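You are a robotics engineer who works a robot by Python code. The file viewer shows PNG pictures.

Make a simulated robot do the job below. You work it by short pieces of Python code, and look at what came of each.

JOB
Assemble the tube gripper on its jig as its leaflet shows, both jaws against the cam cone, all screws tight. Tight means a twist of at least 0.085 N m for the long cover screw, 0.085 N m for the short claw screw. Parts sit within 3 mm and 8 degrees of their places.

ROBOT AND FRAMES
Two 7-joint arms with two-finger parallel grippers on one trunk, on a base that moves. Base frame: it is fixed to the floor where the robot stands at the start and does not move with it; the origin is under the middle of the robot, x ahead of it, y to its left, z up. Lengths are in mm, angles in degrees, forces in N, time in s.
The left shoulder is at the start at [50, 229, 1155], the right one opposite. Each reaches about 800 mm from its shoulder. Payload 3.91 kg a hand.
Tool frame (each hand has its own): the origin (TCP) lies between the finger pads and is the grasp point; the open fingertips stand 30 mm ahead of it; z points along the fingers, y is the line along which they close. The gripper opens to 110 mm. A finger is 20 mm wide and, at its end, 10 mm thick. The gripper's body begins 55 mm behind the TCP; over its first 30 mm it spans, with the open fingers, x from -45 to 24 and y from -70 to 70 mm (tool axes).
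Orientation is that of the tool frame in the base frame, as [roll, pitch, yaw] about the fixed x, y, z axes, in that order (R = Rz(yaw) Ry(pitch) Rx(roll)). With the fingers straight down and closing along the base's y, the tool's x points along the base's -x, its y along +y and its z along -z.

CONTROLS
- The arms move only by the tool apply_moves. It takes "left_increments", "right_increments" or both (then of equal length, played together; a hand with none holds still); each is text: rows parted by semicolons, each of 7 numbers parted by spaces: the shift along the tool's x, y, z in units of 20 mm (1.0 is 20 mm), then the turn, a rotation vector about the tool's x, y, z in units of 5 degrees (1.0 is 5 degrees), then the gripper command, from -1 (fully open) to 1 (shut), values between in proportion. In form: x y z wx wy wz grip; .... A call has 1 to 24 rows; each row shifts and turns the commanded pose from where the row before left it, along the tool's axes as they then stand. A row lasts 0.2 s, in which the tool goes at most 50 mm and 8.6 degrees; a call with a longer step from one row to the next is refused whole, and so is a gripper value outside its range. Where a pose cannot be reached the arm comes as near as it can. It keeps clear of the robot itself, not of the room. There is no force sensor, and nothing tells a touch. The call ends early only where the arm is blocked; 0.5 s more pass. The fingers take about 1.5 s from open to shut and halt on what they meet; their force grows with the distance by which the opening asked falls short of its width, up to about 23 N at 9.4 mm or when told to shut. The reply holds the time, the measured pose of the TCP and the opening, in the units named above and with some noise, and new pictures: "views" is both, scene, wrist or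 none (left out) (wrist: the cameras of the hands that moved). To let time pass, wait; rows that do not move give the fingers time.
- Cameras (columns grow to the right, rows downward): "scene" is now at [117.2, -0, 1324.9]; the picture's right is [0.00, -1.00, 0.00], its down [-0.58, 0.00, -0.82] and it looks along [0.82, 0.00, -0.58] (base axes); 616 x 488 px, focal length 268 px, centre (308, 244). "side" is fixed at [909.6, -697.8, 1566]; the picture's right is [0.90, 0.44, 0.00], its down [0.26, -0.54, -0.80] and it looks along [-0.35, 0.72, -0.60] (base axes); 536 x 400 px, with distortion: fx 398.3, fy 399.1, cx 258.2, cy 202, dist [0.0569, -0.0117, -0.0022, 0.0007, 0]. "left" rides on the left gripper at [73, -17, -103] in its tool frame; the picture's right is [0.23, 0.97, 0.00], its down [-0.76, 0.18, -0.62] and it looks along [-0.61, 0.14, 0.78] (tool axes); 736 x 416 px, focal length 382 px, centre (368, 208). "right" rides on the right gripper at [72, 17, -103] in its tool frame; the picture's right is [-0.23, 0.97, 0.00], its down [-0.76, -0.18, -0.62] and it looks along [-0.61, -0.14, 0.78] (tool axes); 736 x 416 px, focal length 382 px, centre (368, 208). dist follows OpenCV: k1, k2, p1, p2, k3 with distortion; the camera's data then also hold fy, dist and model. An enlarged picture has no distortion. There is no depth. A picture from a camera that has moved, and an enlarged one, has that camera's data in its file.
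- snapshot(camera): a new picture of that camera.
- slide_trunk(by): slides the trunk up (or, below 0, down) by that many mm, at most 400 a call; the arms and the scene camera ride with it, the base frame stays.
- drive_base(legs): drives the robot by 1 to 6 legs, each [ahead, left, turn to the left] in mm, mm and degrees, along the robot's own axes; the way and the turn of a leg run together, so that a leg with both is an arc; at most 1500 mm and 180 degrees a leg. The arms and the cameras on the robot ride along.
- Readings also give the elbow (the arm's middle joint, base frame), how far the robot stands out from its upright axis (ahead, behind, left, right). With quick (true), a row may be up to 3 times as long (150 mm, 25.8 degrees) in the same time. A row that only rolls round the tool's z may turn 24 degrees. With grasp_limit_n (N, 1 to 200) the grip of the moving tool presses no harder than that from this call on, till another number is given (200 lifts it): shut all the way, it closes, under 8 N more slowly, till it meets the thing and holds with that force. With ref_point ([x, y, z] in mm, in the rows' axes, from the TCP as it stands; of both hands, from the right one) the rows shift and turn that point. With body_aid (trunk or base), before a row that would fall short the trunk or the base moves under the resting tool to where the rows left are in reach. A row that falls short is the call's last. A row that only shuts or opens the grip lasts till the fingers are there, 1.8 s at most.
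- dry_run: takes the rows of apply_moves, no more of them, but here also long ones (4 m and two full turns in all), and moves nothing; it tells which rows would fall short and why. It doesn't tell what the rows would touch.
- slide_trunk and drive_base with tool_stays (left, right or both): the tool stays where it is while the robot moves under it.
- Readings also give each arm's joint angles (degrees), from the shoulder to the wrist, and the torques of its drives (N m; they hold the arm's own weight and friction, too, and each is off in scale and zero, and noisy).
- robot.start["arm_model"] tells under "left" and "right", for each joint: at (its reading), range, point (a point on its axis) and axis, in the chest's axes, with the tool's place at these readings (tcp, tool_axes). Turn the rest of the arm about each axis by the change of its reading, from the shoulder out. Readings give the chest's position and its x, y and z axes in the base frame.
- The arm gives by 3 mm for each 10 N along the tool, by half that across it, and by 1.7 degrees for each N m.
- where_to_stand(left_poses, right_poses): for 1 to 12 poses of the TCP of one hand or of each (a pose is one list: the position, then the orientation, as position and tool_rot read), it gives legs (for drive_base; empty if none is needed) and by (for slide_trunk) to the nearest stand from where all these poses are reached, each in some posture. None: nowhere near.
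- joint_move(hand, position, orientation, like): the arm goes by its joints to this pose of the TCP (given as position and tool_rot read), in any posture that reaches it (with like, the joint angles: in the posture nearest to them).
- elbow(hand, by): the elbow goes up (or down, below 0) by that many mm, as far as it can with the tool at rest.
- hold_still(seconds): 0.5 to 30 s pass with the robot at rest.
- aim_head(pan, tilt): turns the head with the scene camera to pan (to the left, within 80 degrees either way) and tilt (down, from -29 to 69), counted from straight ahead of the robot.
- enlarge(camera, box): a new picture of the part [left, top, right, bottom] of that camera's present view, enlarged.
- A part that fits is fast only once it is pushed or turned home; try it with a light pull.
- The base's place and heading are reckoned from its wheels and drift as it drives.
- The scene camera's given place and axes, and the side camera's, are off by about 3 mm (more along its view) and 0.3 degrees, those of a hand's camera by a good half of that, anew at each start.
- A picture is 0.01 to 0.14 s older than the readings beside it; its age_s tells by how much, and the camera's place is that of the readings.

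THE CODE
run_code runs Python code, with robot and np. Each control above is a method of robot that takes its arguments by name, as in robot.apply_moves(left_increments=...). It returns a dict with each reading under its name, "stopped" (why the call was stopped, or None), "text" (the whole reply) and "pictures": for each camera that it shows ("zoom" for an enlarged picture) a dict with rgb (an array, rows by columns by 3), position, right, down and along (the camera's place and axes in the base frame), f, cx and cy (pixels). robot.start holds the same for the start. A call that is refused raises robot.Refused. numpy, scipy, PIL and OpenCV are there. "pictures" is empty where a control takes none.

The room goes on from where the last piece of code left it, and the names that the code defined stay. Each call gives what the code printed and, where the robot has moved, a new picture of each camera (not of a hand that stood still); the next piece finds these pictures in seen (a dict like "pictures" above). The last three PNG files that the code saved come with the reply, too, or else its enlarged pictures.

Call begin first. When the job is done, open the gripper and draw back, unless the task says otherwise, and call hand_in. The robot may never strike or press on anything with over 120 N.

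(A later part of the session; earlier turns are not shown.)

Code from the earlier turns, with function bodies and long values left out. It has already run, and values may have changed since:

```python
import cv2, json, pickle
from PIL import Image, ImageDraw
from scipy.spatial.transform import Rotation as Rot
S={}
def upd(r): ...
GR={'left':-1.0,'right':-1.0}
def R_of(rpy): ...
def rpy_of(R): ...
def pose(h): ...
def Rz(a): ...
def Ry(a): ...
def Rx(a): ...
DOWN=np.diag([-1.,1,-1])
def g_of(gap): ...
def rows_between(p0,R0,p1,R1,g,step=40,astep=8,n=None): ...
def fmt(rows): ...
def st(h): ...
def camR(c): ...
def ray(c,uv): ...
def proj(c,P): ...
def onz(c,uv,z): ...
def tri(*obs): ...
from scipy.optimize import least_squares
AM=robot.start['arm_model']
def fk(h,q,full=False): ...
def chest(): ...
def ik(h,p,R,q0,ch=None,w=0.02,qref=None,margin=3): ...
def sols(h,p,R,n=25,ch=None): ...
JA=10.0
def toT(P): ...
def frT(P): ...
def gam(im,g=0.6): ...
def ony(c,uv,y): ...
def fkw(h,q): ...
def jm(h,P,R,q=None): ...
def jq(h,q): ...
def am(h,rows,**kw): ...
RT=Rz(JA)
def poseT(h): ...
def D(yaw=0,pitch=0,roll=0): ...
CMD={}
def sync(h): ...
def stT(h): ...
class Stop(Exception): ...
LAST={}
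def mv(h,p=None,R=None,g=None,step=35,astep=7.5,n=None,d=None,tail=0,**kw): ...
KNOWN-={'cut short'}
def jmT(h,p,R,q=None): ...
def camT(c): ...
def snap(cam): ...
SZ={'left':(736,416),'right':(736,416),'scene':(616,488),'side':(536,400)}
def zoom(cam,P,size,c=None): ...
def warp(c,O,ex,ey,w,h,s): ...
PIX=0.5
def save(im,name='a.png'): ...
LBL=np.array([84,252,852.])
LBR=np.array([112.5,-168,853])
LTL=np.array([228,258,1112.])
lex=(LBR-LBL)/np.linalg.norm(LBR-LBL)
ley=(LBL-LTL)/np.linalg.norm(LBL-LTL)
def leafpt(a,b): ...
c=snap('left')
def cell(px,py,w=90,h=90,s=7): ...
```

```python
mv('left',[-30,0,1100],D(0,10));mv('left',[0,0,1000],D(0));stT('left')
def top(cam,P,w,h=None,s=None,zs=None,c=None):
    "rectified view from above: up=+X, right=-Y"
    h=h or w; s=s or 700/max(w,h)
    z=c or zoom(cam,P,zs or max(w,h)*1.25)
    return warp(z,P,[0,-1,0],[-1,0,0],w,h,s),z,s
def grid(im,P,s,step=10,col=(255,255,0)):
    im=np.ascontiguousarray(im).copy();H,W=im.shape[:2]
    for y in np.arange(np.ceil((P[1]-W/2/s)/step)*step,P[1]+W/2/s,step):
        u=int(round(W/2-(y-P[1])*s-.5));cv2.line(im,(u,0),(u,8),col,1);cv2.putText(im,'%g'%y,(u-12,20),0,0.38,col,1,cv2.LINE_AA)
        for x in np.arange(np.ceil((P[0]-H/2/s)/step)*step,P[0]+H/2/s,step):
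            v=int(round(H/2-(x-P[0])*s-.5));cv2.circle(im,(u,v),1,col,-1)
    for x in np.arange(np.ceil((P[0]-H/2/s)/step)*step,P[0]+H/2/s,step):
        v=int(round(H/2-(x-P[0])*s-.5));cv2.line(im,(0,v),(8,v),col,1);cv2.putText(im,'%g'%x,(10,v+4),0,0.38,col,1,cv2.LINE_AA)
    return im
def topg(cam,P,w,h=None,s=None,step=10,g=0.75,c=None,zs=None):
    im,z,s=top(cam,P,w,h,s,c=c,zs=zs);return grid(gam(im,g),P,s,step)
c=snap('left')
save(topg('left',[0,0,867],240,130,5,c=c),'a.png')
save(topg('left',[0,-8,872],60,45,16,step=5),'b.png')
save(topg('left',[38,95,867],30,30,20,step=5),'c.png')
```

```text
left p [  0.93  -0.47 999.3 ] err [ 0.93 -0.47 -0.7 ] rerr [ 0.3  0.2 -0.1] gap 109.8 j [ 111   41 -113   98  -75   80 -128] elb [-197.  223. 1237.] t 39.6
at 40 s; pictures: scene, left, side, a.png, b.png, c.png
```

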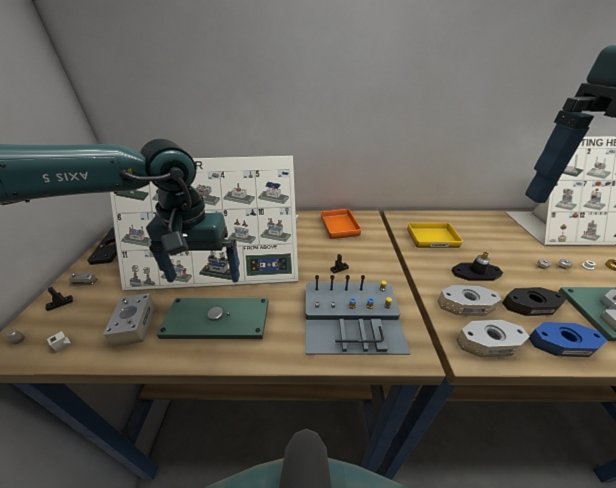

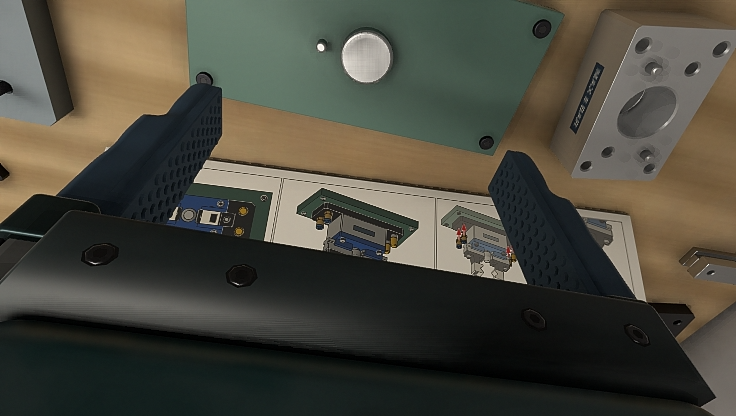

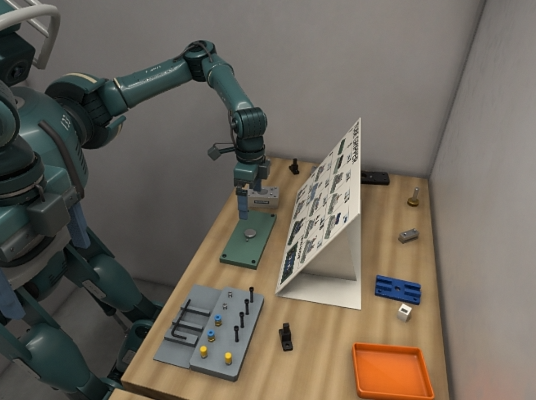

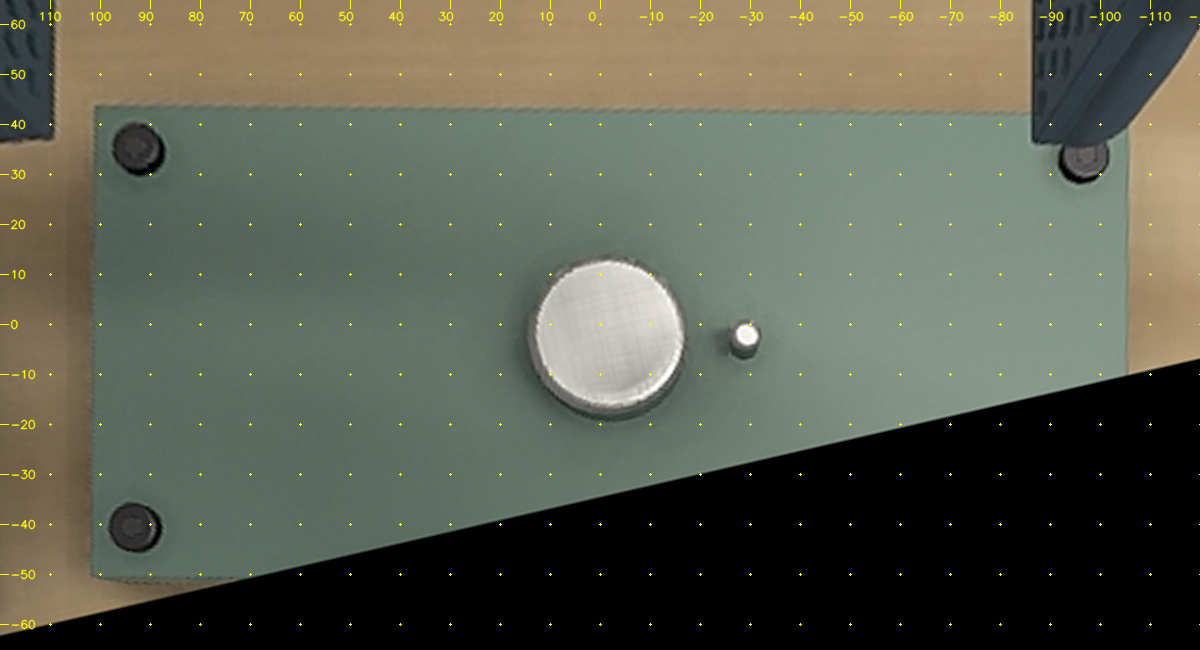

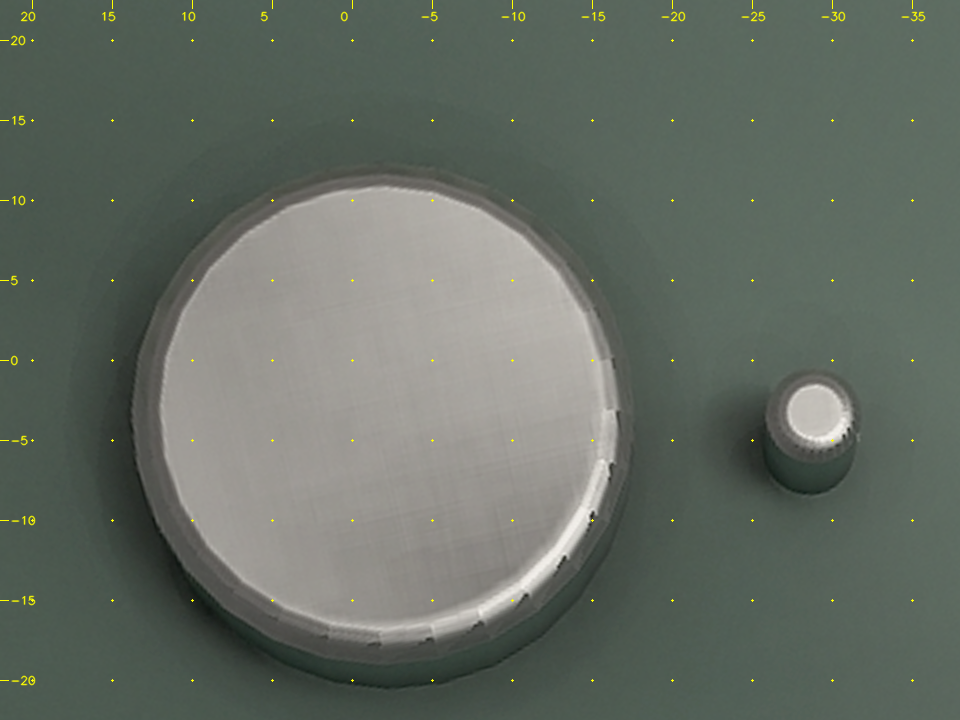

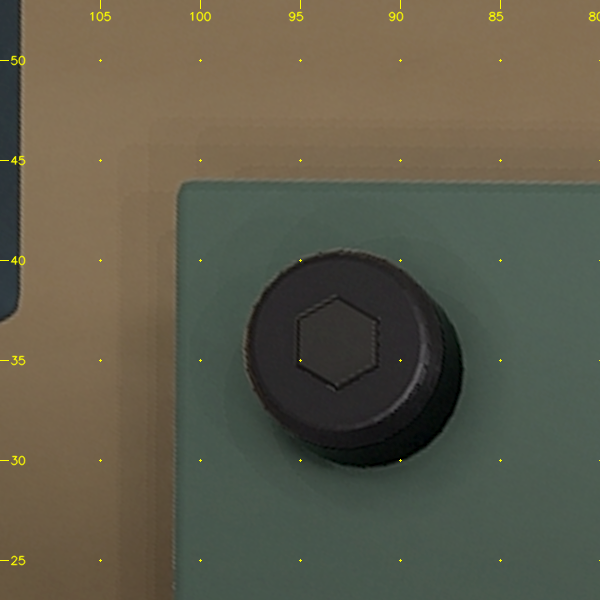

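```python
FE={'boss':([-3,-2,872],45),'s1':([35.5,93,869],25),'s2':([-40,93,869],25),'s3':([33.5,-96,869],25),'s4':([-42,-96,869],25)}
def tool_pt(h,P):
    p,R=poseT(h);return (np.array(P)-p)@R
VIEWS={'left':[],'right':[]}
def visible(c,P,m=25):
    uv=proj(c,P);W,H=c['rgb'].shape[1],c['rgb'].shape[0]
    return m<uv[0]<W-m and m<uv[1]<H-m and (np.array(P)-c['position'])@camR(c)[:,2]>0
def collect(h):
    upd(robot.hold_still(seconds=0.5))
    c=snap(h);v={'c':c,'pose':poseT(h),'q':S[h+'_joint angles'],'z':{}}
    for k,(P,sz) in FE.items():
        if visible(c,P,12) and proj(c,P)[1]<215: v['z'][k]=zoom(h,P,sz,c)
    VIEWS[h].append(v);stT(h);print(list(v['z']))
collect('left')
for p,R in [([-30,0,1000],D(0,0)),([-20,30,940],D(0,-15)),([0,0,960],D(0,10,0)),([0,40,980],D(-70,0,0)),([-10,10,980],D(-130,0,0)),([-20,0,990],D(-175,0,0)),([-20,0,960],D(-175,15,0)),([-10,0,960],D(-90,0,-15)),([-10,0,1000],D(30,0,0))]:
    mv('left',p,R);collect('left')
```

```text
left p [   1.51   -0.06 1000.1 ] err [ 1.51 -0.06  0.1 ] rerr [ 0.3  0.3 -0.1] gap 109.8 j [ 111   41 -113   98  -75   80 -128] elb [-194.  221. 1236.] t 40.1 
['boss', 's1', 's2', 's3']
left p [-29.79   0.38 999.7 ] err [ 0.21  0.38 -0.3 ] rerr [ 0.3  0.3 -0.1] gap 109.8 j [ 113   44 -113  106  -76   80 -124] elb [-208.  236. 1239.] t 41.2 
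['boss', 's1', 's2', 's3']
left p [-18.95  31.88 940.2 ] err [1.05 1.88 0.2 ] rerr [ 0.1   0.2  -0.03] gap 109.8 j [ 103   42 -114   90  -69   85 -136] elb [-187.  224. 1199.] t 42.5 
['boss', 's2', 's3', 's4']
left p [ -0.2    1.76 958.2 ] err [-0.2   1.76 -1.8 ] rerr [ 0.3   0.3  -0.05] gap 109.8 j [ 109   44 -116  106  -89   70 -120] elb [-205.  236. 1222.] t 44.8 
['boss', 's1', 's2', 's3']
!! None {'left hand out of reach, approached as far as the arm can': 'row 7 (row 7: joint 7 at its end (1 is at the shoulder); short by 3.0 mm and 5.0 degrees)'}
left p [  0.41  25.92 972.7 ] err [0. 0. 0.] rerr [0. 0. 0.] gap 109.8 j [ 103   48 -106  102  -85   79 -172] elb [-210.  252. 1198.] t 47.3 
Traceback (most recent call last):
  File "code21", line 17, in <module>
    mv('left',p,R);collect('left')
    ~~^^^^^^^^^^^^
  File "code17", line 26, in mv
    print('!!',r['stopped'],{k:r[k] for k in extra});sync(h);stT(h);raise Stop()
                                                                    ^^^^^^^^^^^^
Stop
at 47 s; pictures: scene, left, side, 155_zoom.png, 156_zoom.png, 157_zoom.png
```

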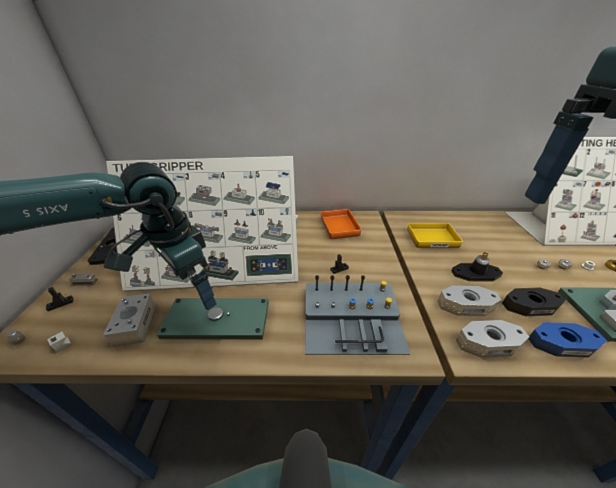

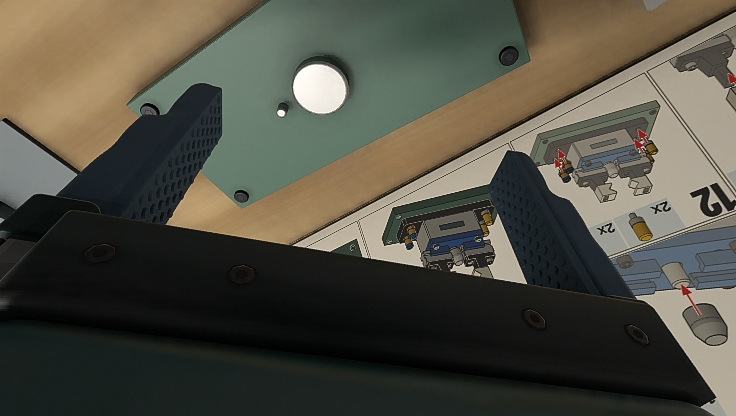

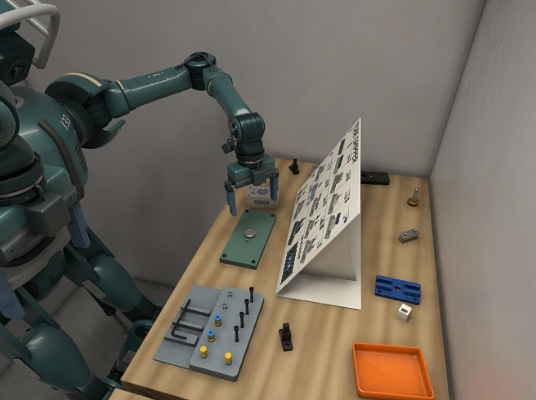

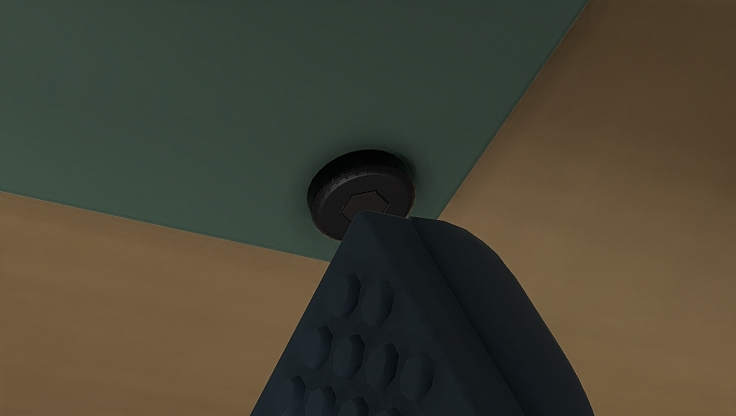

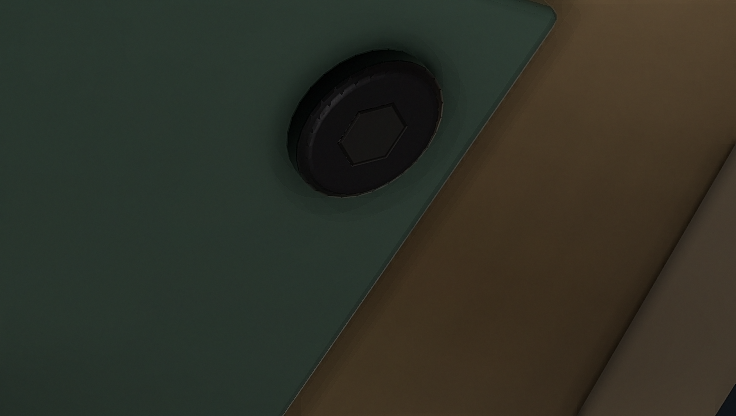

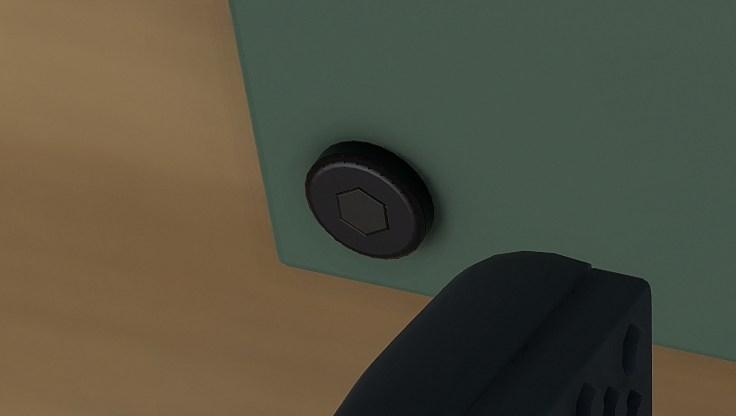

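```python
collect('left')
for p,R in [([-10,0,990],D(30,0,0)),([0,-30,980],D(90,0,0)),([0,0,960],D(90,0,15)),([10,-10,980],D(140,0,0)),([20,0,990],D(180,0,0)),([0,0,950],D(180,15,0)),([10,10,980],D(230,0,0)),([0,30,980],D(270,0,0)),([0,0,950],D(270,0,-10))]:
    mv('left',p,R);collect('left')
```

```text
left p [  0.41  25.92 972.6 ] err [ 0.   0.  -0.1] rerr [0. 0. 0.] gap 109.8 j [ 103   48 -106  102  -85   79 -172] elb [-210.  252. 1198.] t 47.8 
['boss', 's1', 's3', 's4']
left p [ -9.47  -0.16 990.  ] err [ 0.53 -0.16  0.  ] rerr [-0.01  0.22 -0.1 ] gap 109.8 j [ 106   44 -106  100  -79   83  -96] elb [-197.  234. 1212.] t 50.8 
['boss', 's1', 's2']
left p [ -0.08 -30.96 977.8 ] err [-0.08 -0.96 -2.2 ] rerr [ 0.3  0.3 -0.1] gap 109.8 j [ 107   37 -110   97  -77   79  -34] elb [-179.  205. 1221.] t 53.4 
['boss']
left p [  1.37  -0.85 957.  ] err [ 1.37 -0.85 -3.  ] rerr [0.2  0.19 0.05] gap 109.8 j [ 108   32 -116   96  -84   86  -30] elb [-165.  183. 1224.] t 54.9 
['boss', 's1', 's2']
left p [  9.98 -10.19 979.2 ] err [-0.02 -0.19 -0.8 ] rerr [0.04 0.36 0.  ] gap 109.8 j [ 108   39 -113   95  -76   78   12] elb [-182.  213. 1225.] t 57.2 
['boss', 's1', 's2', 's4']
left p [ 20.74  -0.41 988.9 ] err [ 0.74 -0.41 -1.1 ] rerr [0.2 0.2 0.1] gap 109.8 j [ 111   38 -115   93  -74   78   49] elb [-186.  209. 1239.] t 59.2 
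['boss', 's2', 's3', 's4']
left p [ -1.17  -0.3  948.8 ] err [-1.17 -0.3  -1.2 ] rerr [0.29 0.   0.28] gap 109.8 j [ 111   44 -120  111  -96   64   67] elb [-205.  237. 1227.] t 60.6 
['boss', 's2', 's3']
left p [  9.34   9.22 978.6 ] err [-0.66 -0.78 -1.4 ] rerr [ 0.29 -0.12  0.  ] gap 109.8 j [ 112   40 -118   96  -74   76  100] elb [-193.  220. 1236.] t 62.8 
['boss', 's3']
left p [  0.97  29.68 979.3 ] err [ 0.97 -0.32 -0.7 ] rerr [ 0.4 -0.  -0.1] gap 109.8 j [ 114   43 -121   99  -74   75  138] elb [-211.  234. 1242.] t 64.9 
['boss']
left p [ -0.18   0.13 950.5 ] err [-0.18  0.13  0.5 ] rerr [-0.  -0.  -0.1] gap 109.8 j [ 109   44 -120   99  -71   65  136] elb [-202.  237. 1223.] t 66.1 
['boss', 's3', 's4']
at 66 s; pictures: scene, left, side, 214_zoom.png, 215_zoom.png, 216_zoom.png
```

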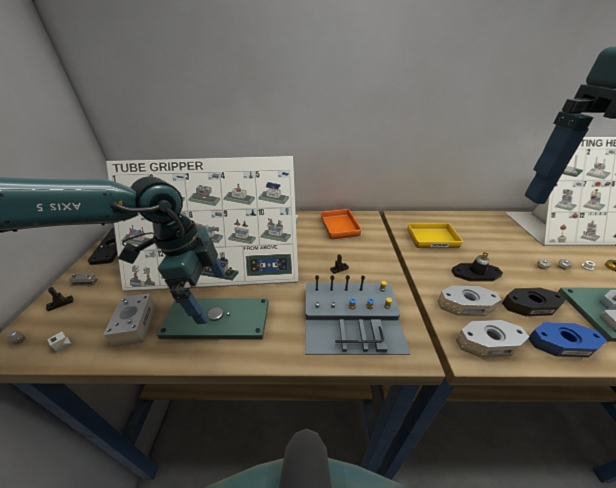

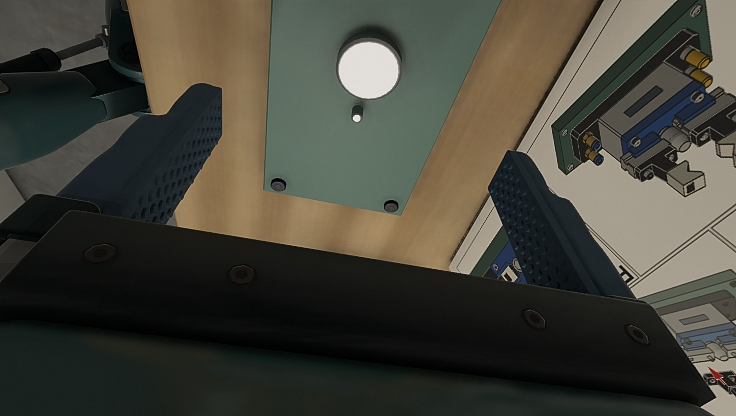

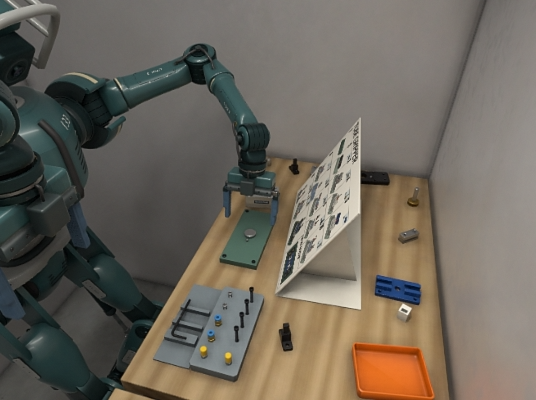

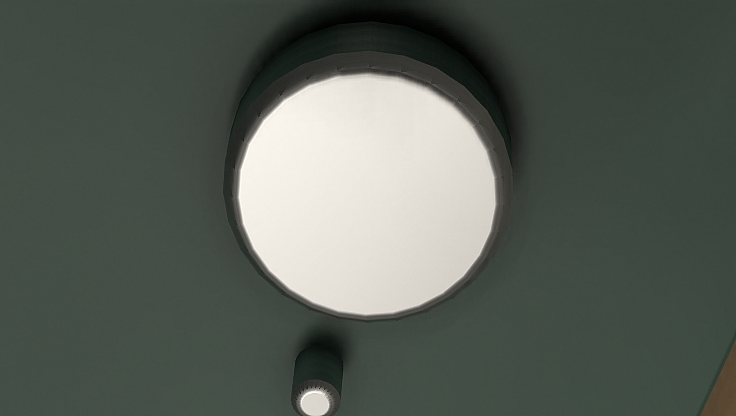

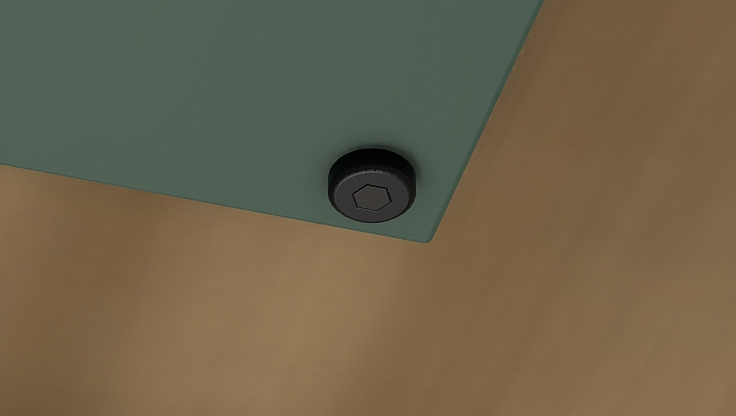

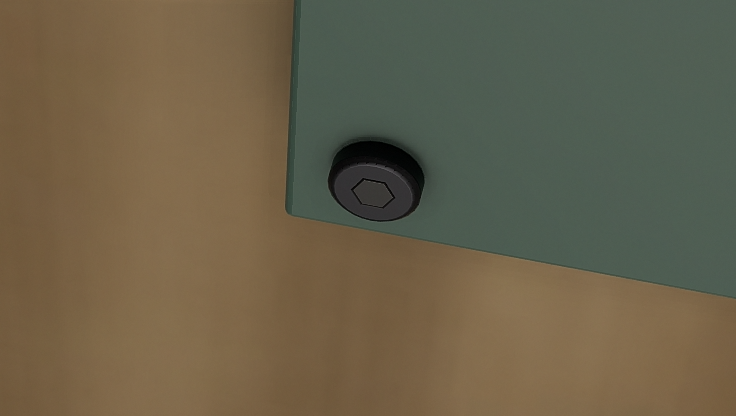

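```python
from scipy import ndimage as ndi
EX=np.array([0,-1.,0]);EY=np.array([-1.,0,0])
def findc(c,P,r,search=3,sign=0,ex=EX,ey=EY,s=None,ref=0.5,arc=None,fixr=False,log=True):
    "circle of radius ~r near P in the plane (ex,ey); sign +1: brighter inside, -1: darker inside. returns centre, radius, rms, inlier share"
    s=s or min(25,max(8,60/r));w=2*(r+search+ref+0.5)
    n=int(w*s);w=n/s+1e-6
    im=warp(c,P,ex,ey,w,w,s).astype(np.float32).mean(2)
    if log: im=np.log(im+12)
    im=ndi.gaussian_filter(im,1.2);gy,gx=np.gradient(im)
    N=90;th=np.arange(N)*2*np.pi/N
    if arc is not None:
        a0,a1=np.radians(arc);th=np.linspace(a0,a1,N)
    cs,sn=np.cos(th),np.sin(th);m=int(search*s);c0=(n-1)/2
    mag=np.hypot(gx,gy);k=np.percentile(mag,90)+1e-6;gxn=gx/(mag+k);gyn=gy/(mag+k)
    score=np.zeros((2*m+1,2*m+1))
    for a,b in zip(cs,sn):
        u=int(round(c0+a*r*s));v=int(round(c0+b*r*s))
        g=gxn[v-m:v+m+1,u-m:u+m+1]*a+gyn[v-m:v+m+1,u-m:u+m+1]*b
        score+= np.abs(g) if sign==0 else -sign*g
    score=ndi.gaussian_filter(score,1.5)
    v,u=np.unravel_index(score.argmax(),score.shape);cx=c0+u-m;cy=c0+v-m;rr=r*s
    for it in range(2):
        ts=np.arange(-ref*s,ref*s+.01,0.25)
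        U=cx+cs[:,None]*(rr+ts);V=cy+sn[:,None]*(rr+ts)
        g=ndi.map_coordinates(gx,[V,U],order=1)*cs[:,None]+ndi.map_coordinates(gy,[V,U],order=1)*sn[:,None]
        g=np.abs(g) if sign==0 else -sign*g
        i=g.argmax(1);pu=U[np.arange(N),i];pv=V[np.arange(N),i];wt=np.clip(g.max(1)/ (np.median(g.max(1))+1e-9),0,1)*((i>0)&(i<len(ts)-1))
        f=lambda x: wt*(np.hypot(pu-x[0],pv-x[1])-(r*s if fixr else x[2]))/s
        x=least_squares(f,[cx,cy,rr],loss='cauchy',f_scale=0.06).x;cx,cy=x[:2];rr=r*s if fixr else x[2]
    e=np.abs(np.hypot(pu-cx,pv-cy)-rr)/s;ok=(e<0.12)&(wt>0.2)
    C=np.array(P,float)+(cx-c0)/s*np.array(ex)+(cy-c0)/s*np.array(ey)
    return C,rr/s,float(ok.mean())
def findhex(c,P,search=4,s=20):
    w=2*(search+3);im=warp(c,P,EX,EY,w,w,s).astype(np.float32).mean(2)
    im=np.log(im+10);im=ndi.gaussian_filter(im,1)-ndi.gaussian_filter(im,5)
    T=np.zeros((6*s,6*s),np.uint8);a=np.radians(np.arange(6)*60+30);pts=np.stack([np.cos(a),np.sin(a)],1)*2.36*s+(6*s-1)/2
    cv2.polylines(T,[np.round(pts*16).astype(np.int32)],True,255,2,cv2.LINE_AA,4)
    T=-T.astype(np.float32);T=ndi.gaussian_filter(T,1)-ndi.gaussian_filter(T,5)
    sc=cv2.matchTemplate(im,T,cv2.TM_CCOEFF_NORMED);v,u=np.unravel_index(sc.argmax(),sc.shape)
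    return np.array(P,float)+(u/s-search)*EX+(v/s-search)*EY,float(sc.max())
def detect(h):
    OBS=[]
    for i,v in enumerate(VIEWS[h]):
        line=''
        for k,z in v['z'].items():
            if k=='boss':
                C,r,q=findc(z,FE[k][0],13.75,5,+1);line+=' boss %s %.2f %.2f'%(C[:2],r,q)
                if q>0.5: OBS.append((i,k,z,proj(z,C)))
                C,r,q=findc(z,C+[-0.3,-27,0],1.75,2,+1);line+=' pin %s %.2f %.2f'%(C[:2],r,q)
                if q>0.6 and visible(z,C,10): OBS.append((i,'pin',z,proj(z,C)))
            else:
                C,q=findhex(z,FE[k][0]);line+=' %s %s %.2f'%(k,C[:2],q)
                if q>0.4: OBS.append((i,k,z,proj(z,C)))
        print(i,line)
    return OBS
OBSL=detect('left')
```

```text
0  boss [-3.04 -1.85] 14.22 0.40 pin [ -2.89 -28.42] 1.75 0.61 s1 [35.3 92.9] 0.40 s2 [-40.4   93.45] 0.57 s3 [ 34.  -96.2] 0.52
1  boss [-2.09 -2.3 ] 14.03 0.79 pin [ -2.36 -29.5 ] 1.80 0.57 s1 [36.1  92.15] 0.39 s2 [-39.85  93.05] 0.62 s3 [ 30.4  -98.15] 0.17
2  boss [-3.47 -2.98] 14.13 0.43 pin [ -3.78 -29.72] 2.00 0.58 s2 [-40.9  93.1] 0.54 s3 [ 33.25 -93.9 ] 0.11 s4 [-42.65 -96.8 ] 0.64
3  boss [-2.68 -2.19] 14.20 0.43 pin [ -2.65 -29.05] 2.08 0.69 s1 [35.65 92.65] 0.46 s2 [-40.2   93.15] 0.44 s3 [ 34.  -96.6] 0.48
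4  boss [-2.61 -2.3 ] 14.26 0.48 pin [ -2.7 -29.3] 2.05 0.63 s1 [35.85 92.9 ] 0.56 s3 [ 34.3  -96.35] 0.46 s4 [-41.3  -95.75] 0.58
5  boss [-2.8  -0.87] 13.94 0.67 pin [ -3.02 -28.03] 1.74 0.69 s1 [35.25 93.2 ] 0.43 s2 [-40.55  93.85] 0.39
6  boss [-2.59 -1.34] 14.28 0.39 pin [ -2.71 -28.58] 3.60 0.18
7  boss [-0.87 -2.48] 14.04 0.21 pin [  0.83 -27.48] 1.75 0.00 s1 [36.15 92.5 ] 0.34 s2 [-39.7   93.05] 0.35
8  boss [-1.05 -1.92] 14.15 0.36 pin [ -1.43 -28.66] 2.08 0.58 s1 [32.85 93.4 ] 0.14 s2 [-37.6   93.25] 0.37 s4 [-39.45 -95.95] 0.63
9  boss [-2.91 -0.09] 14.16 0.44 pin [ -3.23 -26.98] 1.99 0.72 s2 [-36.75  95.8 ] 0.18 s3 [ 34.65 -94.3 ] 0.53 s4 [-40.95 -93.75] 0.59
10  boss [-1.98 -1.59] 14.03 0.87 pin [ -2.22 -28.64] 1.81 0.69 s2 [-37.15  92.6 ] 0.22 s3 [ 35.3  -96.05] 0.52
11  boss [-3.36 -0.44] 13.98 0.88 pin [ -3.4  -27.59] 2.00 0.61 s3 [ 33.95 -94.5 ] 0.50
12  boss [-3.44 -1.51] 14.06 0.93 pin [ -3.71 -28.61] 1.78 0.34
13  boss [-3.27 -1.24] 13.94 0.99 pin [ -3.48 -28.17] 1.80 0.61 s3 [ 33.5  -94.35] 0.42 s4 [-41.6 -93.7] 0.43
at 66 s; pictures: none, as the robot has not moved
```

```python
def corr(c,x):
    "x: translation (camera axes, mm), rotation (camera axes, deg)"
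    c=dict(c);R=camR(c);c['position']=np.array(c['position'])+R@x[:3];R2=R@Rot.from_rotvec(np.radians(x[3:6])).as_matrix()
    c['right'],c['down'],c['along']=R2.T;return c
P0={'boss':[-3,-2,872],'pin':[-3,-29,872],'s1':[35.5,93,869],'s2':[-40,93,869],'s3':[33.5,-96,869],'s4':[-42,-96,869]}
def ba(OBS,verbose=True):
    names=list(P0)
    def res(x):
        out=[]
        for i,k,z,uv in OBS:
            P=x[6+3*names.index(k):9+3*names.index(k)];zz=corr(z,x[:6])
            dist=(P-zz['position'])@zz['along'];out+=list((proj(zz,P)-uv)*dist/z['f'])
        return np.r_[out,x[:3]/1.7*0.15,x[3:6]/0.17*0.15*0.5]
    s=least_squares(res,np.r_[np.zeros(6),np.ravel([P0[k] for k in names])],loss='soft_l1',f_scale=0.2)
    r=s.fun[:-6].reshape(-1,2);print('he',s.x[:6],'rms',np.sqrt((r**2).mean()))
    print({k:s.x[6+3*i:9+3*i] for i,k in enumerate(names)})
    if verbose:
        for j in sorted(set(o[0] for o in OBS)): print(j,' '.join('%s%s'%(o[1],rr) for o,rr in zip(OBS,r) if o[0]==j))
    return s.x
xl=ba(OBSL)
```

```text
he [-0.4   2.45  0.7   0.28  0.12  0.3 ] rms 0.4452397012233952
{'boss': array([ -2.89,  -0.84, 876.05]), 'pin': array([ -3.07, -27.5 , 875.8 ]), 's1': array([ 35.63,  92.18, 872.09]), 's2': array([-39.6 ,  92.1 , 873.73]), 's3': array([ 33.63, -94.72, 871.31]), 's4': array([-41.15, -95.5 , 869.94])}
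0 pin[ 0.03 -0.22] s2[-0.49 -0.19] s3[ 0.03 -0.15]
1 boss[ 1.02 -0.11] s2[ 0.01 -0.09]
2 s2[0.16 0.12] s4[0.14 0.65]
3 pin[0.67 0.06] s1[0.12 0.03] s2[0.06 0.14] s3[0.4 0.1]
4 pin[ 0.12 -0.56] s1[-0.26 -0.56] s3[-0.27 -0.31] s4[-0.83 -0.43]
5 boss[-0.47 -0.09] pin[-0.47 -0.01] s1[-0.79  0.25]
8 s4[-0.16  0.08]
9 pin[0.46 0.09] s3[0.23 0.01] s4[ 1.62 -0.56]
10 boss[-0.99  0.07] pin[-0.85 -0.13] s3[-0.93 -0.32]
11 boss[0.14 0.29] pin[0.05 0.17] s3[0.17 0.08]
12 boss[ 0.19 -0.05]
13 boss[0.01 0.04] pin[0.05 0.2 ] s3[-0.06  0.69] s4[-0.17  0.97]
at 66 s; pictures: none, as the robot has not moved
```

```python
def fkT(h,q,ch=None):
    cp,cR=ch or chest();p,R,pts=fk(h,q,True);return toT(cR@p+cp),RT.T@cR@R,toT(pts@cR.T+cp)
def axesT(h,q,ch=None):
    cp,cR=ch or chest();m=AM[h];Rm=np.eye(3);A=[]
    for i in range(7):
        ax=np.array(m['axis'][i]);ax=ax/np.linalg.norm(ax);A.append(RT.T@cR@Rm@ax)
        Rm=Rm@Rot.from_rotvec(ax*np.radians(q[i]-m['at'][i])).as_matrix()
    return np.array(A),fkT(h,q,ch)[2]
def twist(c,A,PT,dq):
    c=dict(c);dq=np.radians(dq);w=(A*dq[:,None]).sum(0);v=(np.cross(A,c['position']-PT)*dq[:,None]).sum(0)
    Rw=Rot.from_rotvec(w).as_matrix();c['position']=c['position']+v
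    for k in ('right','down','along'): c[k]=Rw@c[k]
    return c
for v in VIEWS['left']:
    v['ax']=axesT('left',v['q']);p,R,_=fkT('left',v['q'])
    print(v['q'],p-v['pose'][0],np.degrees(Rot.from_matrix(R@v['pose'][1].T).as_rotvec()), (v['c']['position']-v['pose'][0])@v['pose'][1])
def ba2(h,OBS,sq=0.2,sf=1e-6,verbose=True):
    names=list(P0);n0=14
    def res(x):
        out=[]
        for i,k,z,uv in OBS:
            P=x[n0+3*names.index(k):n0+3+3*names.index(k)];zz=twist(corr(z,x[:6]),*VIEWS[h][i]['ax'],x[6:13]);zz['f']=zz['f']*(1+x[13]/100)
            dist=(P-zz['position'])@zz['along'];out+=list((proj(zz,P)-uv)*dist/z['f'])
        return np.r_[out,x[:3]/1.7*0.15,x[3:6]/0.17*0.15*0.5,x[6:13]/sq*0.15,x[13]/sf*0.15]
    s=least_squares(res,np.r_[np.zeros(n0),np.ravel([P0[k] for k in names])],loss='soft_l1',f_scale=0.2)
    r=s.fun[:-n0].reshape(-1,2);print('he',s.x[:6],'dq',s.x[6:13],'f%',s.x[13],'rms',np.sqrt((r**2).mean()))
    print({k:s.x[n0+3*i:n0+3+3*i] for i,k in enumerate(names)})
    if verbose:
        for j in sorted(set(o[0] for o in OBS)): print(j,' '.join('%s%s'%(o[1],rr) for o,rr in zip(OBS,r) if o[0]==j))
    return s.x
x=ba2('left',OBSL,0.5)
x=ba2('left',OBSL,0.5,1,False)
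```

```text
[111.4, 40.8, -112.7, 97.5, -75.0, 80.2, -127.8] [0.11 0.13 0.84] [-0.09 -0.19  0.04] [  74.15  -17.57 -103.21]
[112.8, 44.5, -112.6, 105.5, -76.0, 80.2, -123.5] [0.1  0.75 1.85] [-0.13 -0.21 -0.06] [  73.38  -16.58 -105.21]
[102.9, 41.5, -114.4, 90.3, -69.4, 85.3, -136.5] [-0.63  0.65  0.76] [-0.02 -0.07 -0.05] [  74.99  -17.43 -103.49]
[108.6, 44.3, -115.6, 106.3, -89.4, 69.9, -119.5] [1.5  0.92 0.35] [-0.   -0.09  0.01] [  72.46  -17.02 -104.09]
[102.8, 48.3, -105.8, 101.6, -84.9, 79.1, -172.2] [ 0.37  0.28 -1.06] [ 0.07 -0.   -0.01] [  72.47  -17.51 -102.91]
[106.0, 43.6, -106.4, 100.3, -79.2, 83.0, -95.5] [0.54 1.67 1.96] [-0.11  0.09  0.16] [  72.68  -15.22 -104.17]
[107.1, 37.0, -110.2, 96.9, -77.4, 79.4, -33.7] [1.21 1.85 3.94] [ 0.01 -0.04  0.04] [  71.93  -16.34 -105.17]
[107.7, 32.5, -116.1, 96.3, -84.1, 85.8, -30.2] [-1.1   0.66  3.79] [ 0.01  0.04 -0.06] [  72.75  -14.56 -105.62]
[108.2, 38.6, -112.6, 95.1, -76.3, 78.4, 12.4] [-0.02  1.26  0.71] [0.01 0.06 0.08] [  72.78  -17.03 -104.54]
[110.9, 38.1, -115.2, 92.6, -73.9, 78.0, 49.4] [-0.31  0.83  1.5 ] [-0.05 -0.09  0.06] [  70.58  -18.3  -104.18]
[110.9, 44.5, -120.3, 110.8, -95.7, 64.4, 66.7] [-0.2   0.72  0.86] [-0.03  0.03 -0.09] [  71.21  -15.83 -103.11]
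[112.2, 40.3, -117.7, 95.8, -74.5, 76.1, 99.8] [1.36 2.07 4.4 ] [ 0.   -0.08  0.18] [  72.89  -18.28 -103.99]
[114.5, 43.4, -121.1, 98.6, -74.3, 74.6, 138.2] [-0.54  1.04 -0.45] [-0.14 -0.03 -0.03] [  73.36  -18.89 -104.09]
[109.4, 44.3, -119.8, 98.6, -71.0, 65.1, 136.3] [ 0.48  0.21 -0.08] [-0.03 -0.05  0.06] [  72.15  -17.69 -102.59]
he [-0.86  1.59  1.43  0.17  0.26  0.16] dq [ 0.01  0.41 -0.65 -0.13  0.48 -0.11  0.19] f% -3.855874180173353e-12 rms 0.3309493849551295
{'boss': array([ -5.29,   2.82, 871.72]), 'pin': array([ -5.01, -23.71, 871.87]), 's1': array([ 30.53,  96.22, 868.52]), 's2': array([-43.39,  96.74, 867.26]), 's3': array([ 32.9 , -90.08, 867.15]), 's4': array([-41.72, -91.71, 866.75])}
0 pin[ 0.07 -0.26] s2[-0.32  0.08] s3[ 0.13 -0.19]
1 boss[0.69 0.11] s2[0.17 0.16]
2 s2[ 0.02 -0.24] s4[0.03 0.21]
3 pin[0.33 0.05] s1[0.13 0.08] s2[ 0.02 -0.06] s3[-0.04  0.15]
4 pin[ 0.35 -0.43] s1[-0.21 -0.65] s3[ 0.07 -0.11] s4[-0.17 -0.41]
5 boss[-0.87 -0.15] pin[-0.77  0.09] s1[-0.63  0.13]
8 s4[-0.43  0.08]
9 pin[ 0.57 -0.07] s3[ 0.18 -0.05] s4[ 1.02 -0.88]
10 boss[-0.1   0.18] pin[-0.04  0.12] s3[-0.04 -0.07]
11 boss[0.27 0.16] pin[0.02 0.08] s3[-0.03 -0.08]
12 boss[ 0.02 -0.35]
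13 boss[-0.01  0.02] pin[-0.05  0.19] s3[-0.25  0.61] s4[-0.23  0.48]
he [-0.87  1.41  2.45  0.09  0.24  0.22] dq [ 0.03  0.41 -0.51 -0.15  0.42 -0.12  0.11] f% -0.8479495142732859 rms 0.32321449203977726
{'boss': array([ -4.4 ,   2.38, 872.48]), 'pin': array([ -4.17, -24.26, 872.62]), 's1': array([ 31.76,  96.07, 869.36]), 's2': array([-42.44,  96.26, 868.47]), 's3': array([ 33.72, -91.05, 868.03]), 's4': array([-41.21, -92.43, 867.35])}
at 66 s; pictures: none, as the robot has not moved
```

```python
mv('left',[-10,0,990],D(135));mv('left',[-10,0,980],D(0));upd(robot.hold_still(seconds=1))
def probe():
    c=snap('left');z=zoom('left',FE['boss'][0],45,c)
    C,r,q=findc(z,FE['boss'][0],14,4,+1)
    print('cmd',CMD['left'][0],'read',poseT('left')[0],'cam',c['position']+[73,17,-103],'fk',fkT('left',S['left_joint angles'])[0],'img',(z['position']-C)[:2]+[73,17],round(r,2))
probe()
for i in range(6): mv('left',d=[0.3,0,0]);probe()
for i in range(6): mv('left',d=[0,0.3,0]);probe()
for i in range(3): mv('left',d=[0,-1,0]);probe()
for i in range(3): mv('left',d=[0,0,-1]);probe()
```

```text
cmd [-10.   0. 980.] read [ -9.87  -0.7  979.1 ] cam [-11.75  -0.65 980.5 ] fk [ -9.96  -1.1  979.14] img [-8.02  0.58] 13.95
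cmd [ -9.7   0.  980. ] read [ -9.25  -0.6  978.8 ] cam [-10.66  -1.35 979.8 ] fk [ -9.08  -1.15 979.27] img [-6.48  0.55] 13.89
cmd [ -9.4   0.  980. ] read [ -8.44   1.08 979.8 ] cam [ -9.6   -0.52 981.1 ] fk [ -8.97   0.15 979.3 ] img [-7.64  1.54] 14.0
cmd [ -9.1   0.  980. ] read [ -7.54  -0.7  977.4 ] cam [ -8.98  -1.04 980.1 ] fk [ -8.33   0.62 978.15] img [-6.73  1.41] 14.0
cmd [ -8.8   0.  980. ] read [ -7.55  -0.8  977.3 ] cam [ -9.    -1.14 980.  ] fk [ -8.15   0.35 978.15] img [-6.69  1.36] 14.0
cmd [ -8.5   0.  980. ] read [ -7.94  -0.12 978.3 ] cam [-10.15   0.39 980.  ] fk [ -8.13   0.3  978.7 ] img [-6.19  1.21] 13.93
cmd [ -8.2   0.  980. ] read [ -7.94  -0.12 978.4 ] cam [-10.13   0.48 980.1 ] fk [ -8.59   0.38 978.7 ] img [-6.17  1.23] 13.93
cmd [ -8.2   0.3 980. ] read [ -7.92  -0.02 978.5 ] cam [-10.13   0.48 980.1 ] fk [ -8.32   0.57 978.7 ] img [-6.16  1.26] 13.93
cmd [ -8.2   0.6 980. ] read [ -7.92  -0.02 978.4 ] cam [-10.13   0.48 980.1 ] fk [ -8.32   0.57 978.7 ] img [-6.17  1.28] 13.92
cmd [ -8.2   0.9 980. ] read [ -7.92  -0.02 978.4 ] cam [-10.13   0.48 980.1 ] fk [ -8.32   0.57 978.7 ] img [-6.17  1.3 ] 13.93
cmd [ -8.2   1.2 980. ] read [ -8.46   2.1  980.2 ] cam [ -8.73   2.07 981.5 ] fk [ -8.26   1.22 978.71] img [-6.76  2.61] 14.03
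cmd [ -8.2   1.5 980. ] read [ -8.56   2.12 980.2 ] cam [ -8.83   2.08 981.5 ] fk [ -8.26   1.22 978.71] img [-6.79  2.61] 14.03
cmd [ -8.2   1.8 980. ] read [ -8.56   2.12 980.2 ] cam [ -8.83   2.08 981.5 ] fk [ -8.26   1.22 978.71] img [-6.77  2.64] 14.03
cmd [ -8.2   0.8 980. ] read [ -8.63  -0.   979.3 ] cam [ -8.91   0.47 981.7 ] fk [ -8.32   0.57 978.7 ] img [-6.47  1.67] 14.02
cmd [ -8.2  -0.2 980. ] read [ -8.95  -0.66 977.6 ] cam [ -9.04   0.9  980.7 ] fk [ -8.19  -0.36 978.69] img [-6.95  1.46] 14.02
cmd [ -8.2  -1.2 980. ] read [ -8.02  -1.73 978.9 ] cam [ -9.81  -1.71 980.1 ] fk [ -8.04  -1.34 979.22] img [-6.58  0.7 ] 13.96
cmd [ -8.2  -1.2 979. ] read [ -8.61  -1.63 977.3 ] cam [ -9.87  -1.49 978.3 ] fk [ -8.09  -1.1  977.95] img [-6.1   0.35] 13.9
cmd [ -8.2  -1.2 978. ] read [ -8.06  -1.93 977.6 ] cam [ -9.35  -1.99 976.3 ] fk [ -6.97  -1.58 976.67] img [-4.58  0.58] 13.85
cmd [ -8.2  -1.2 977. ] read [ -7.43  -1.84 974.9 ] cam [ -7.53  -0.89 976.7 ] fk [ -7.03  -1.34 975.39] img [-5.44  0.24] 13.95
at 83 s; pictures: scene, left, side, 270_zoom.png, 273_zoom.png, 276_zoom.png
```

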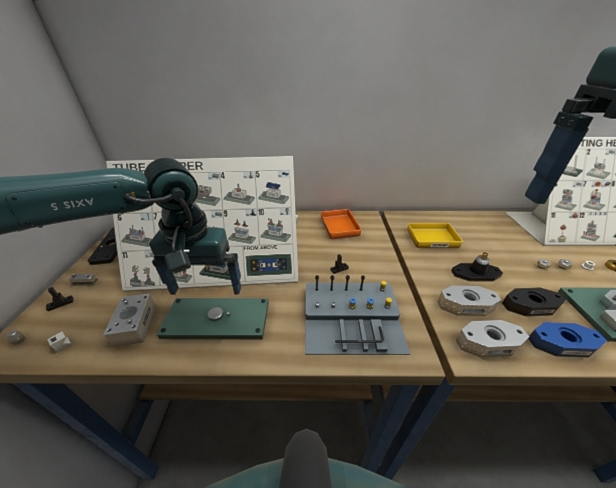

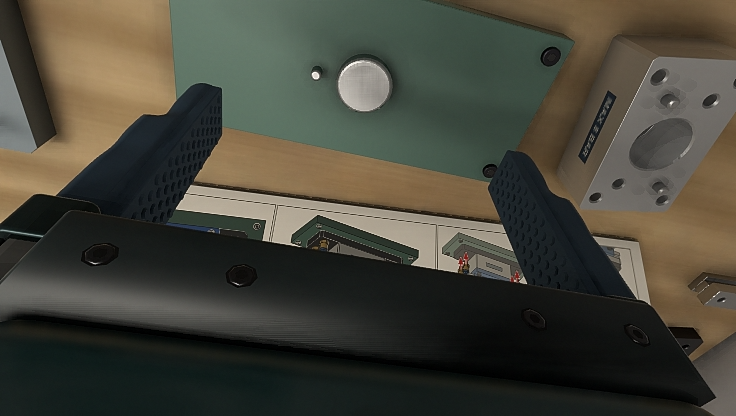

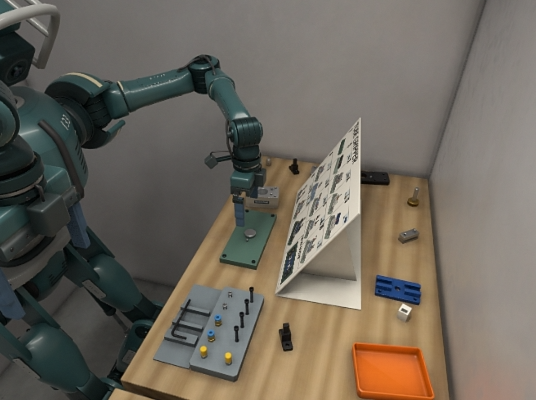

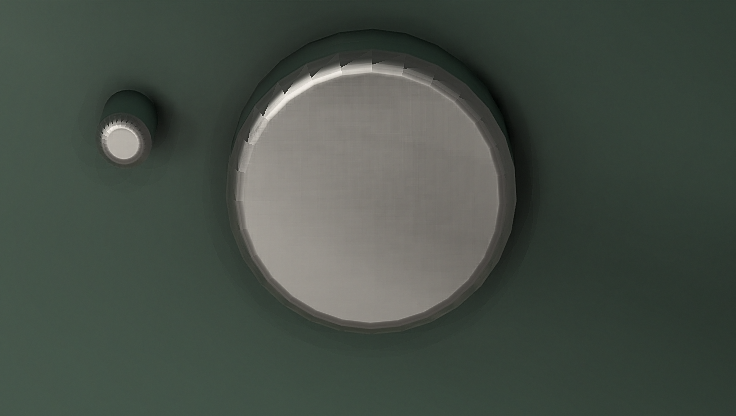

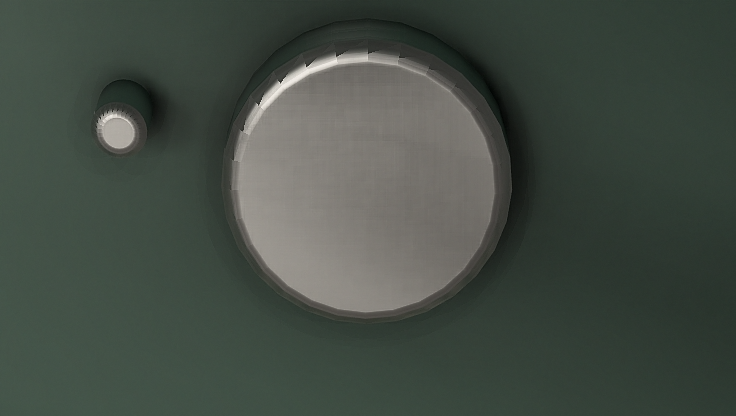

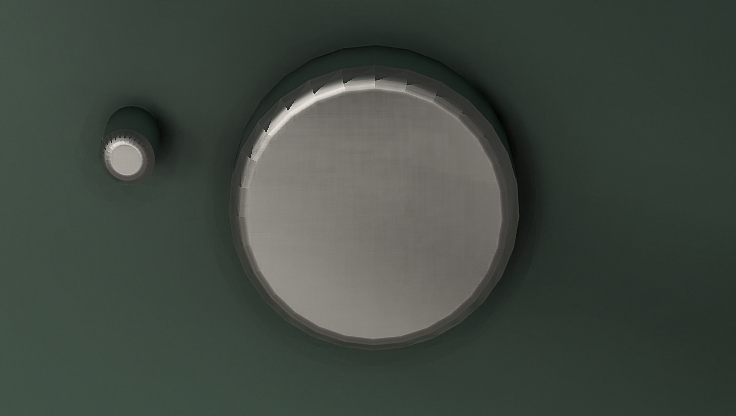

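```python
def ba3(h,OBS,verbose=False):
    names=list(P0);nv=len(VIEWS[h]);n1=6+3*len(names)
    def res(x):
        out=[]
        for i,k,z,uv in OBS:
            P=x[6+3*names.index(k):9+3*names.index(k)];zz=corr(z,x[:6]);zz['position']=zz['position']+x[n1+3*i:n1+3*i+3]
            dist=(P-zz['position'])@zz['along'];out+=list((proj(zz,P)-uv)*dist/z['f']/0.1)
        return np.r_[out,x[:3]/1.7,x[3:6]/0.17,x[n1:]/0.7]
    s=least_squares(res,np.r_[np.zeros(6),np.ravel([P0[k] for k in names]),np.zeros(3*nv)],loss='soft_l1',f_scale=2)
    r=s.fun[:2*len(OBS)].reshape(-1,2)*0.1;sig=np.sqrt(np.diag(np.linalg.inv(s.jac.T@s.jac)))
    print('he',s.x[:6],'+-',sig[:6],'rms',np.sqrt((r**2).mean()),'view off rms',s.x[n1:].std())
    print({k:s.x[6+3*i:9+3*i] for i,k in enumerate(names)},sig[6:9])
    return s.x
xl=ba3('left',OBSL)
HE={'left':xl[:6],'right':np.zeros(6),'scene':np.zeros(6),'side':np.zeros(6)}
# camera axes in tool frame, from the views
for h in ['left']:
    Rs=Rot.from_matrix([v['pose'][1].T@camR(v['c']) for v in VIEWS[h]]);print(Rs.mean().as_matrix(),np.degrees((Rs*Rs.mean().inv()).as_rotvec()).std(0))
    print(np.mean([(v['c']['position']-v['pose'][0])@v['pose'][1] for v in VIEWS[h]],0),Rs.mean().as_matrix()@xl[:3])
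```

```text
he [ 0.64  1.29 -0.3  -0.02 -0.04 -0.03] +- [0.41 0.87 1.22 0.09 0.11 0.13] rms 0.05203038985049672 view off rms 0.43718348666823104
{'boss': array([ -2.68,  -1.34, 874.88]), 'pin': array([ -2.88, -28.22, 874.81]), 's1': array([ 35.76,  92.92, 870.61]), 's2': array([-39.72,  93.42, 870.55]), 's3': array([ 34.33, -95.73, 870.51]), 's4': array([-41.14, -95.21, 870.4 ])} [0.24 0.26 1.8 ]
[[ 0.23 -0.76 -0.61]
 [ 0.97  0.18  0.14]
 [ 0.   -0.62  0.78]] [0.07 0.09 0.08]
[  72.7   -17.02 -104.02] [-0.65  0.81 -1.04]
at 83 s; pictures: none, as the robot has not moved
```

```python
_camT=camT
def snap(cam):
    r=robot.snapshot(camera=cam);return corr(camT(r['pictures'][cam]),HE[cam])
def zoom(cam,P,size,c=None):
    c=c or snap(cam)
    uv=proj(c,P);dist=(np.array(P)-c['position'])@camR(c)[:,2]
    W,H=SZ[cam];hh=max(size/2*c['f']/dist,H/12);ww=hh*W/H
    ww=min(ww,W/2);hh=min(hh,H/2)
    u=np.clip(uv[0],ww,W-ww);v=np.clip(uv[1],hh,H-hh)
    r=robot.enlarge(camera=cam,box=[float(u-ww),float(v-hh),float(u+ww),float(v+hh)])
    return corr(camT(r['pictures']['zoom']),HE[cam])
sc0=camT(robot.start['pictures']['scene'])
mv('left',[-30,20,1050],D(0))
r=upd(robot.slide_trunk(by=125));print(r['text']);sync('left');sync('right')
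r=upd(robot.aim_head(pan=0,tilt=69));print(S['head pan, tilt'])
c=snap('scene');save(gam(c['rgb'],0.55),'a.png')
z=robot.enlarge(camera='side',box=[0,130,270,400]);save(gam(z['pictures']['zoom']['rgb'],0.6),'b.png')
```

```text
time_s: 86.2
left_position: [509.6, 24.2, 1174.1]
left_tool_rot: [179.8, 0.0, -169.8]
left_finger_gap: 109.8
left_joint angles: [110.2, 48.2, -100.7, 103.8, -76.1, 91.4, -125.4]
left_joint torques: [13.1, -1.41, 5.7, -2.57, 0.08, 0.07, -0.02]
left_elbow: [282.7, 219.5, 1351.0]
right_position: [521.3, -500.1, 1345.2]
right_tool_rot: [-180.0, -0.2, -170.2]
right_finger_gap: 110.2
right_joint angles: [140.0, 59.0, -104.6, 101.1, -58.7, 112.8, -134.6]
right_joint torques: [9.89, -6.1, 4.71, -2.62, 0.04, 0.1, -0.02]
right_elbow: [352.3, -715.0, 1411.0]
trunk travel left (down, up): [-499.0, 4.0]
robot x, y, heading: [105.2, -264.5, 10.0]
stands out: [497.0, 295.0, 513.0, 552.0]
chest position: [104.1, -264.5, 1277.4]
chest axes: [[0.9851, 0.172, -0.0003], [-0.172, 0.9851, 0.0], [0.0003, 0.0, 1.0]]
head pan, tilt: [0.0, 36.8]
[0.0, 68.7]
at 88 s; pictures: scene, right, left, side, a.png, b.png
```

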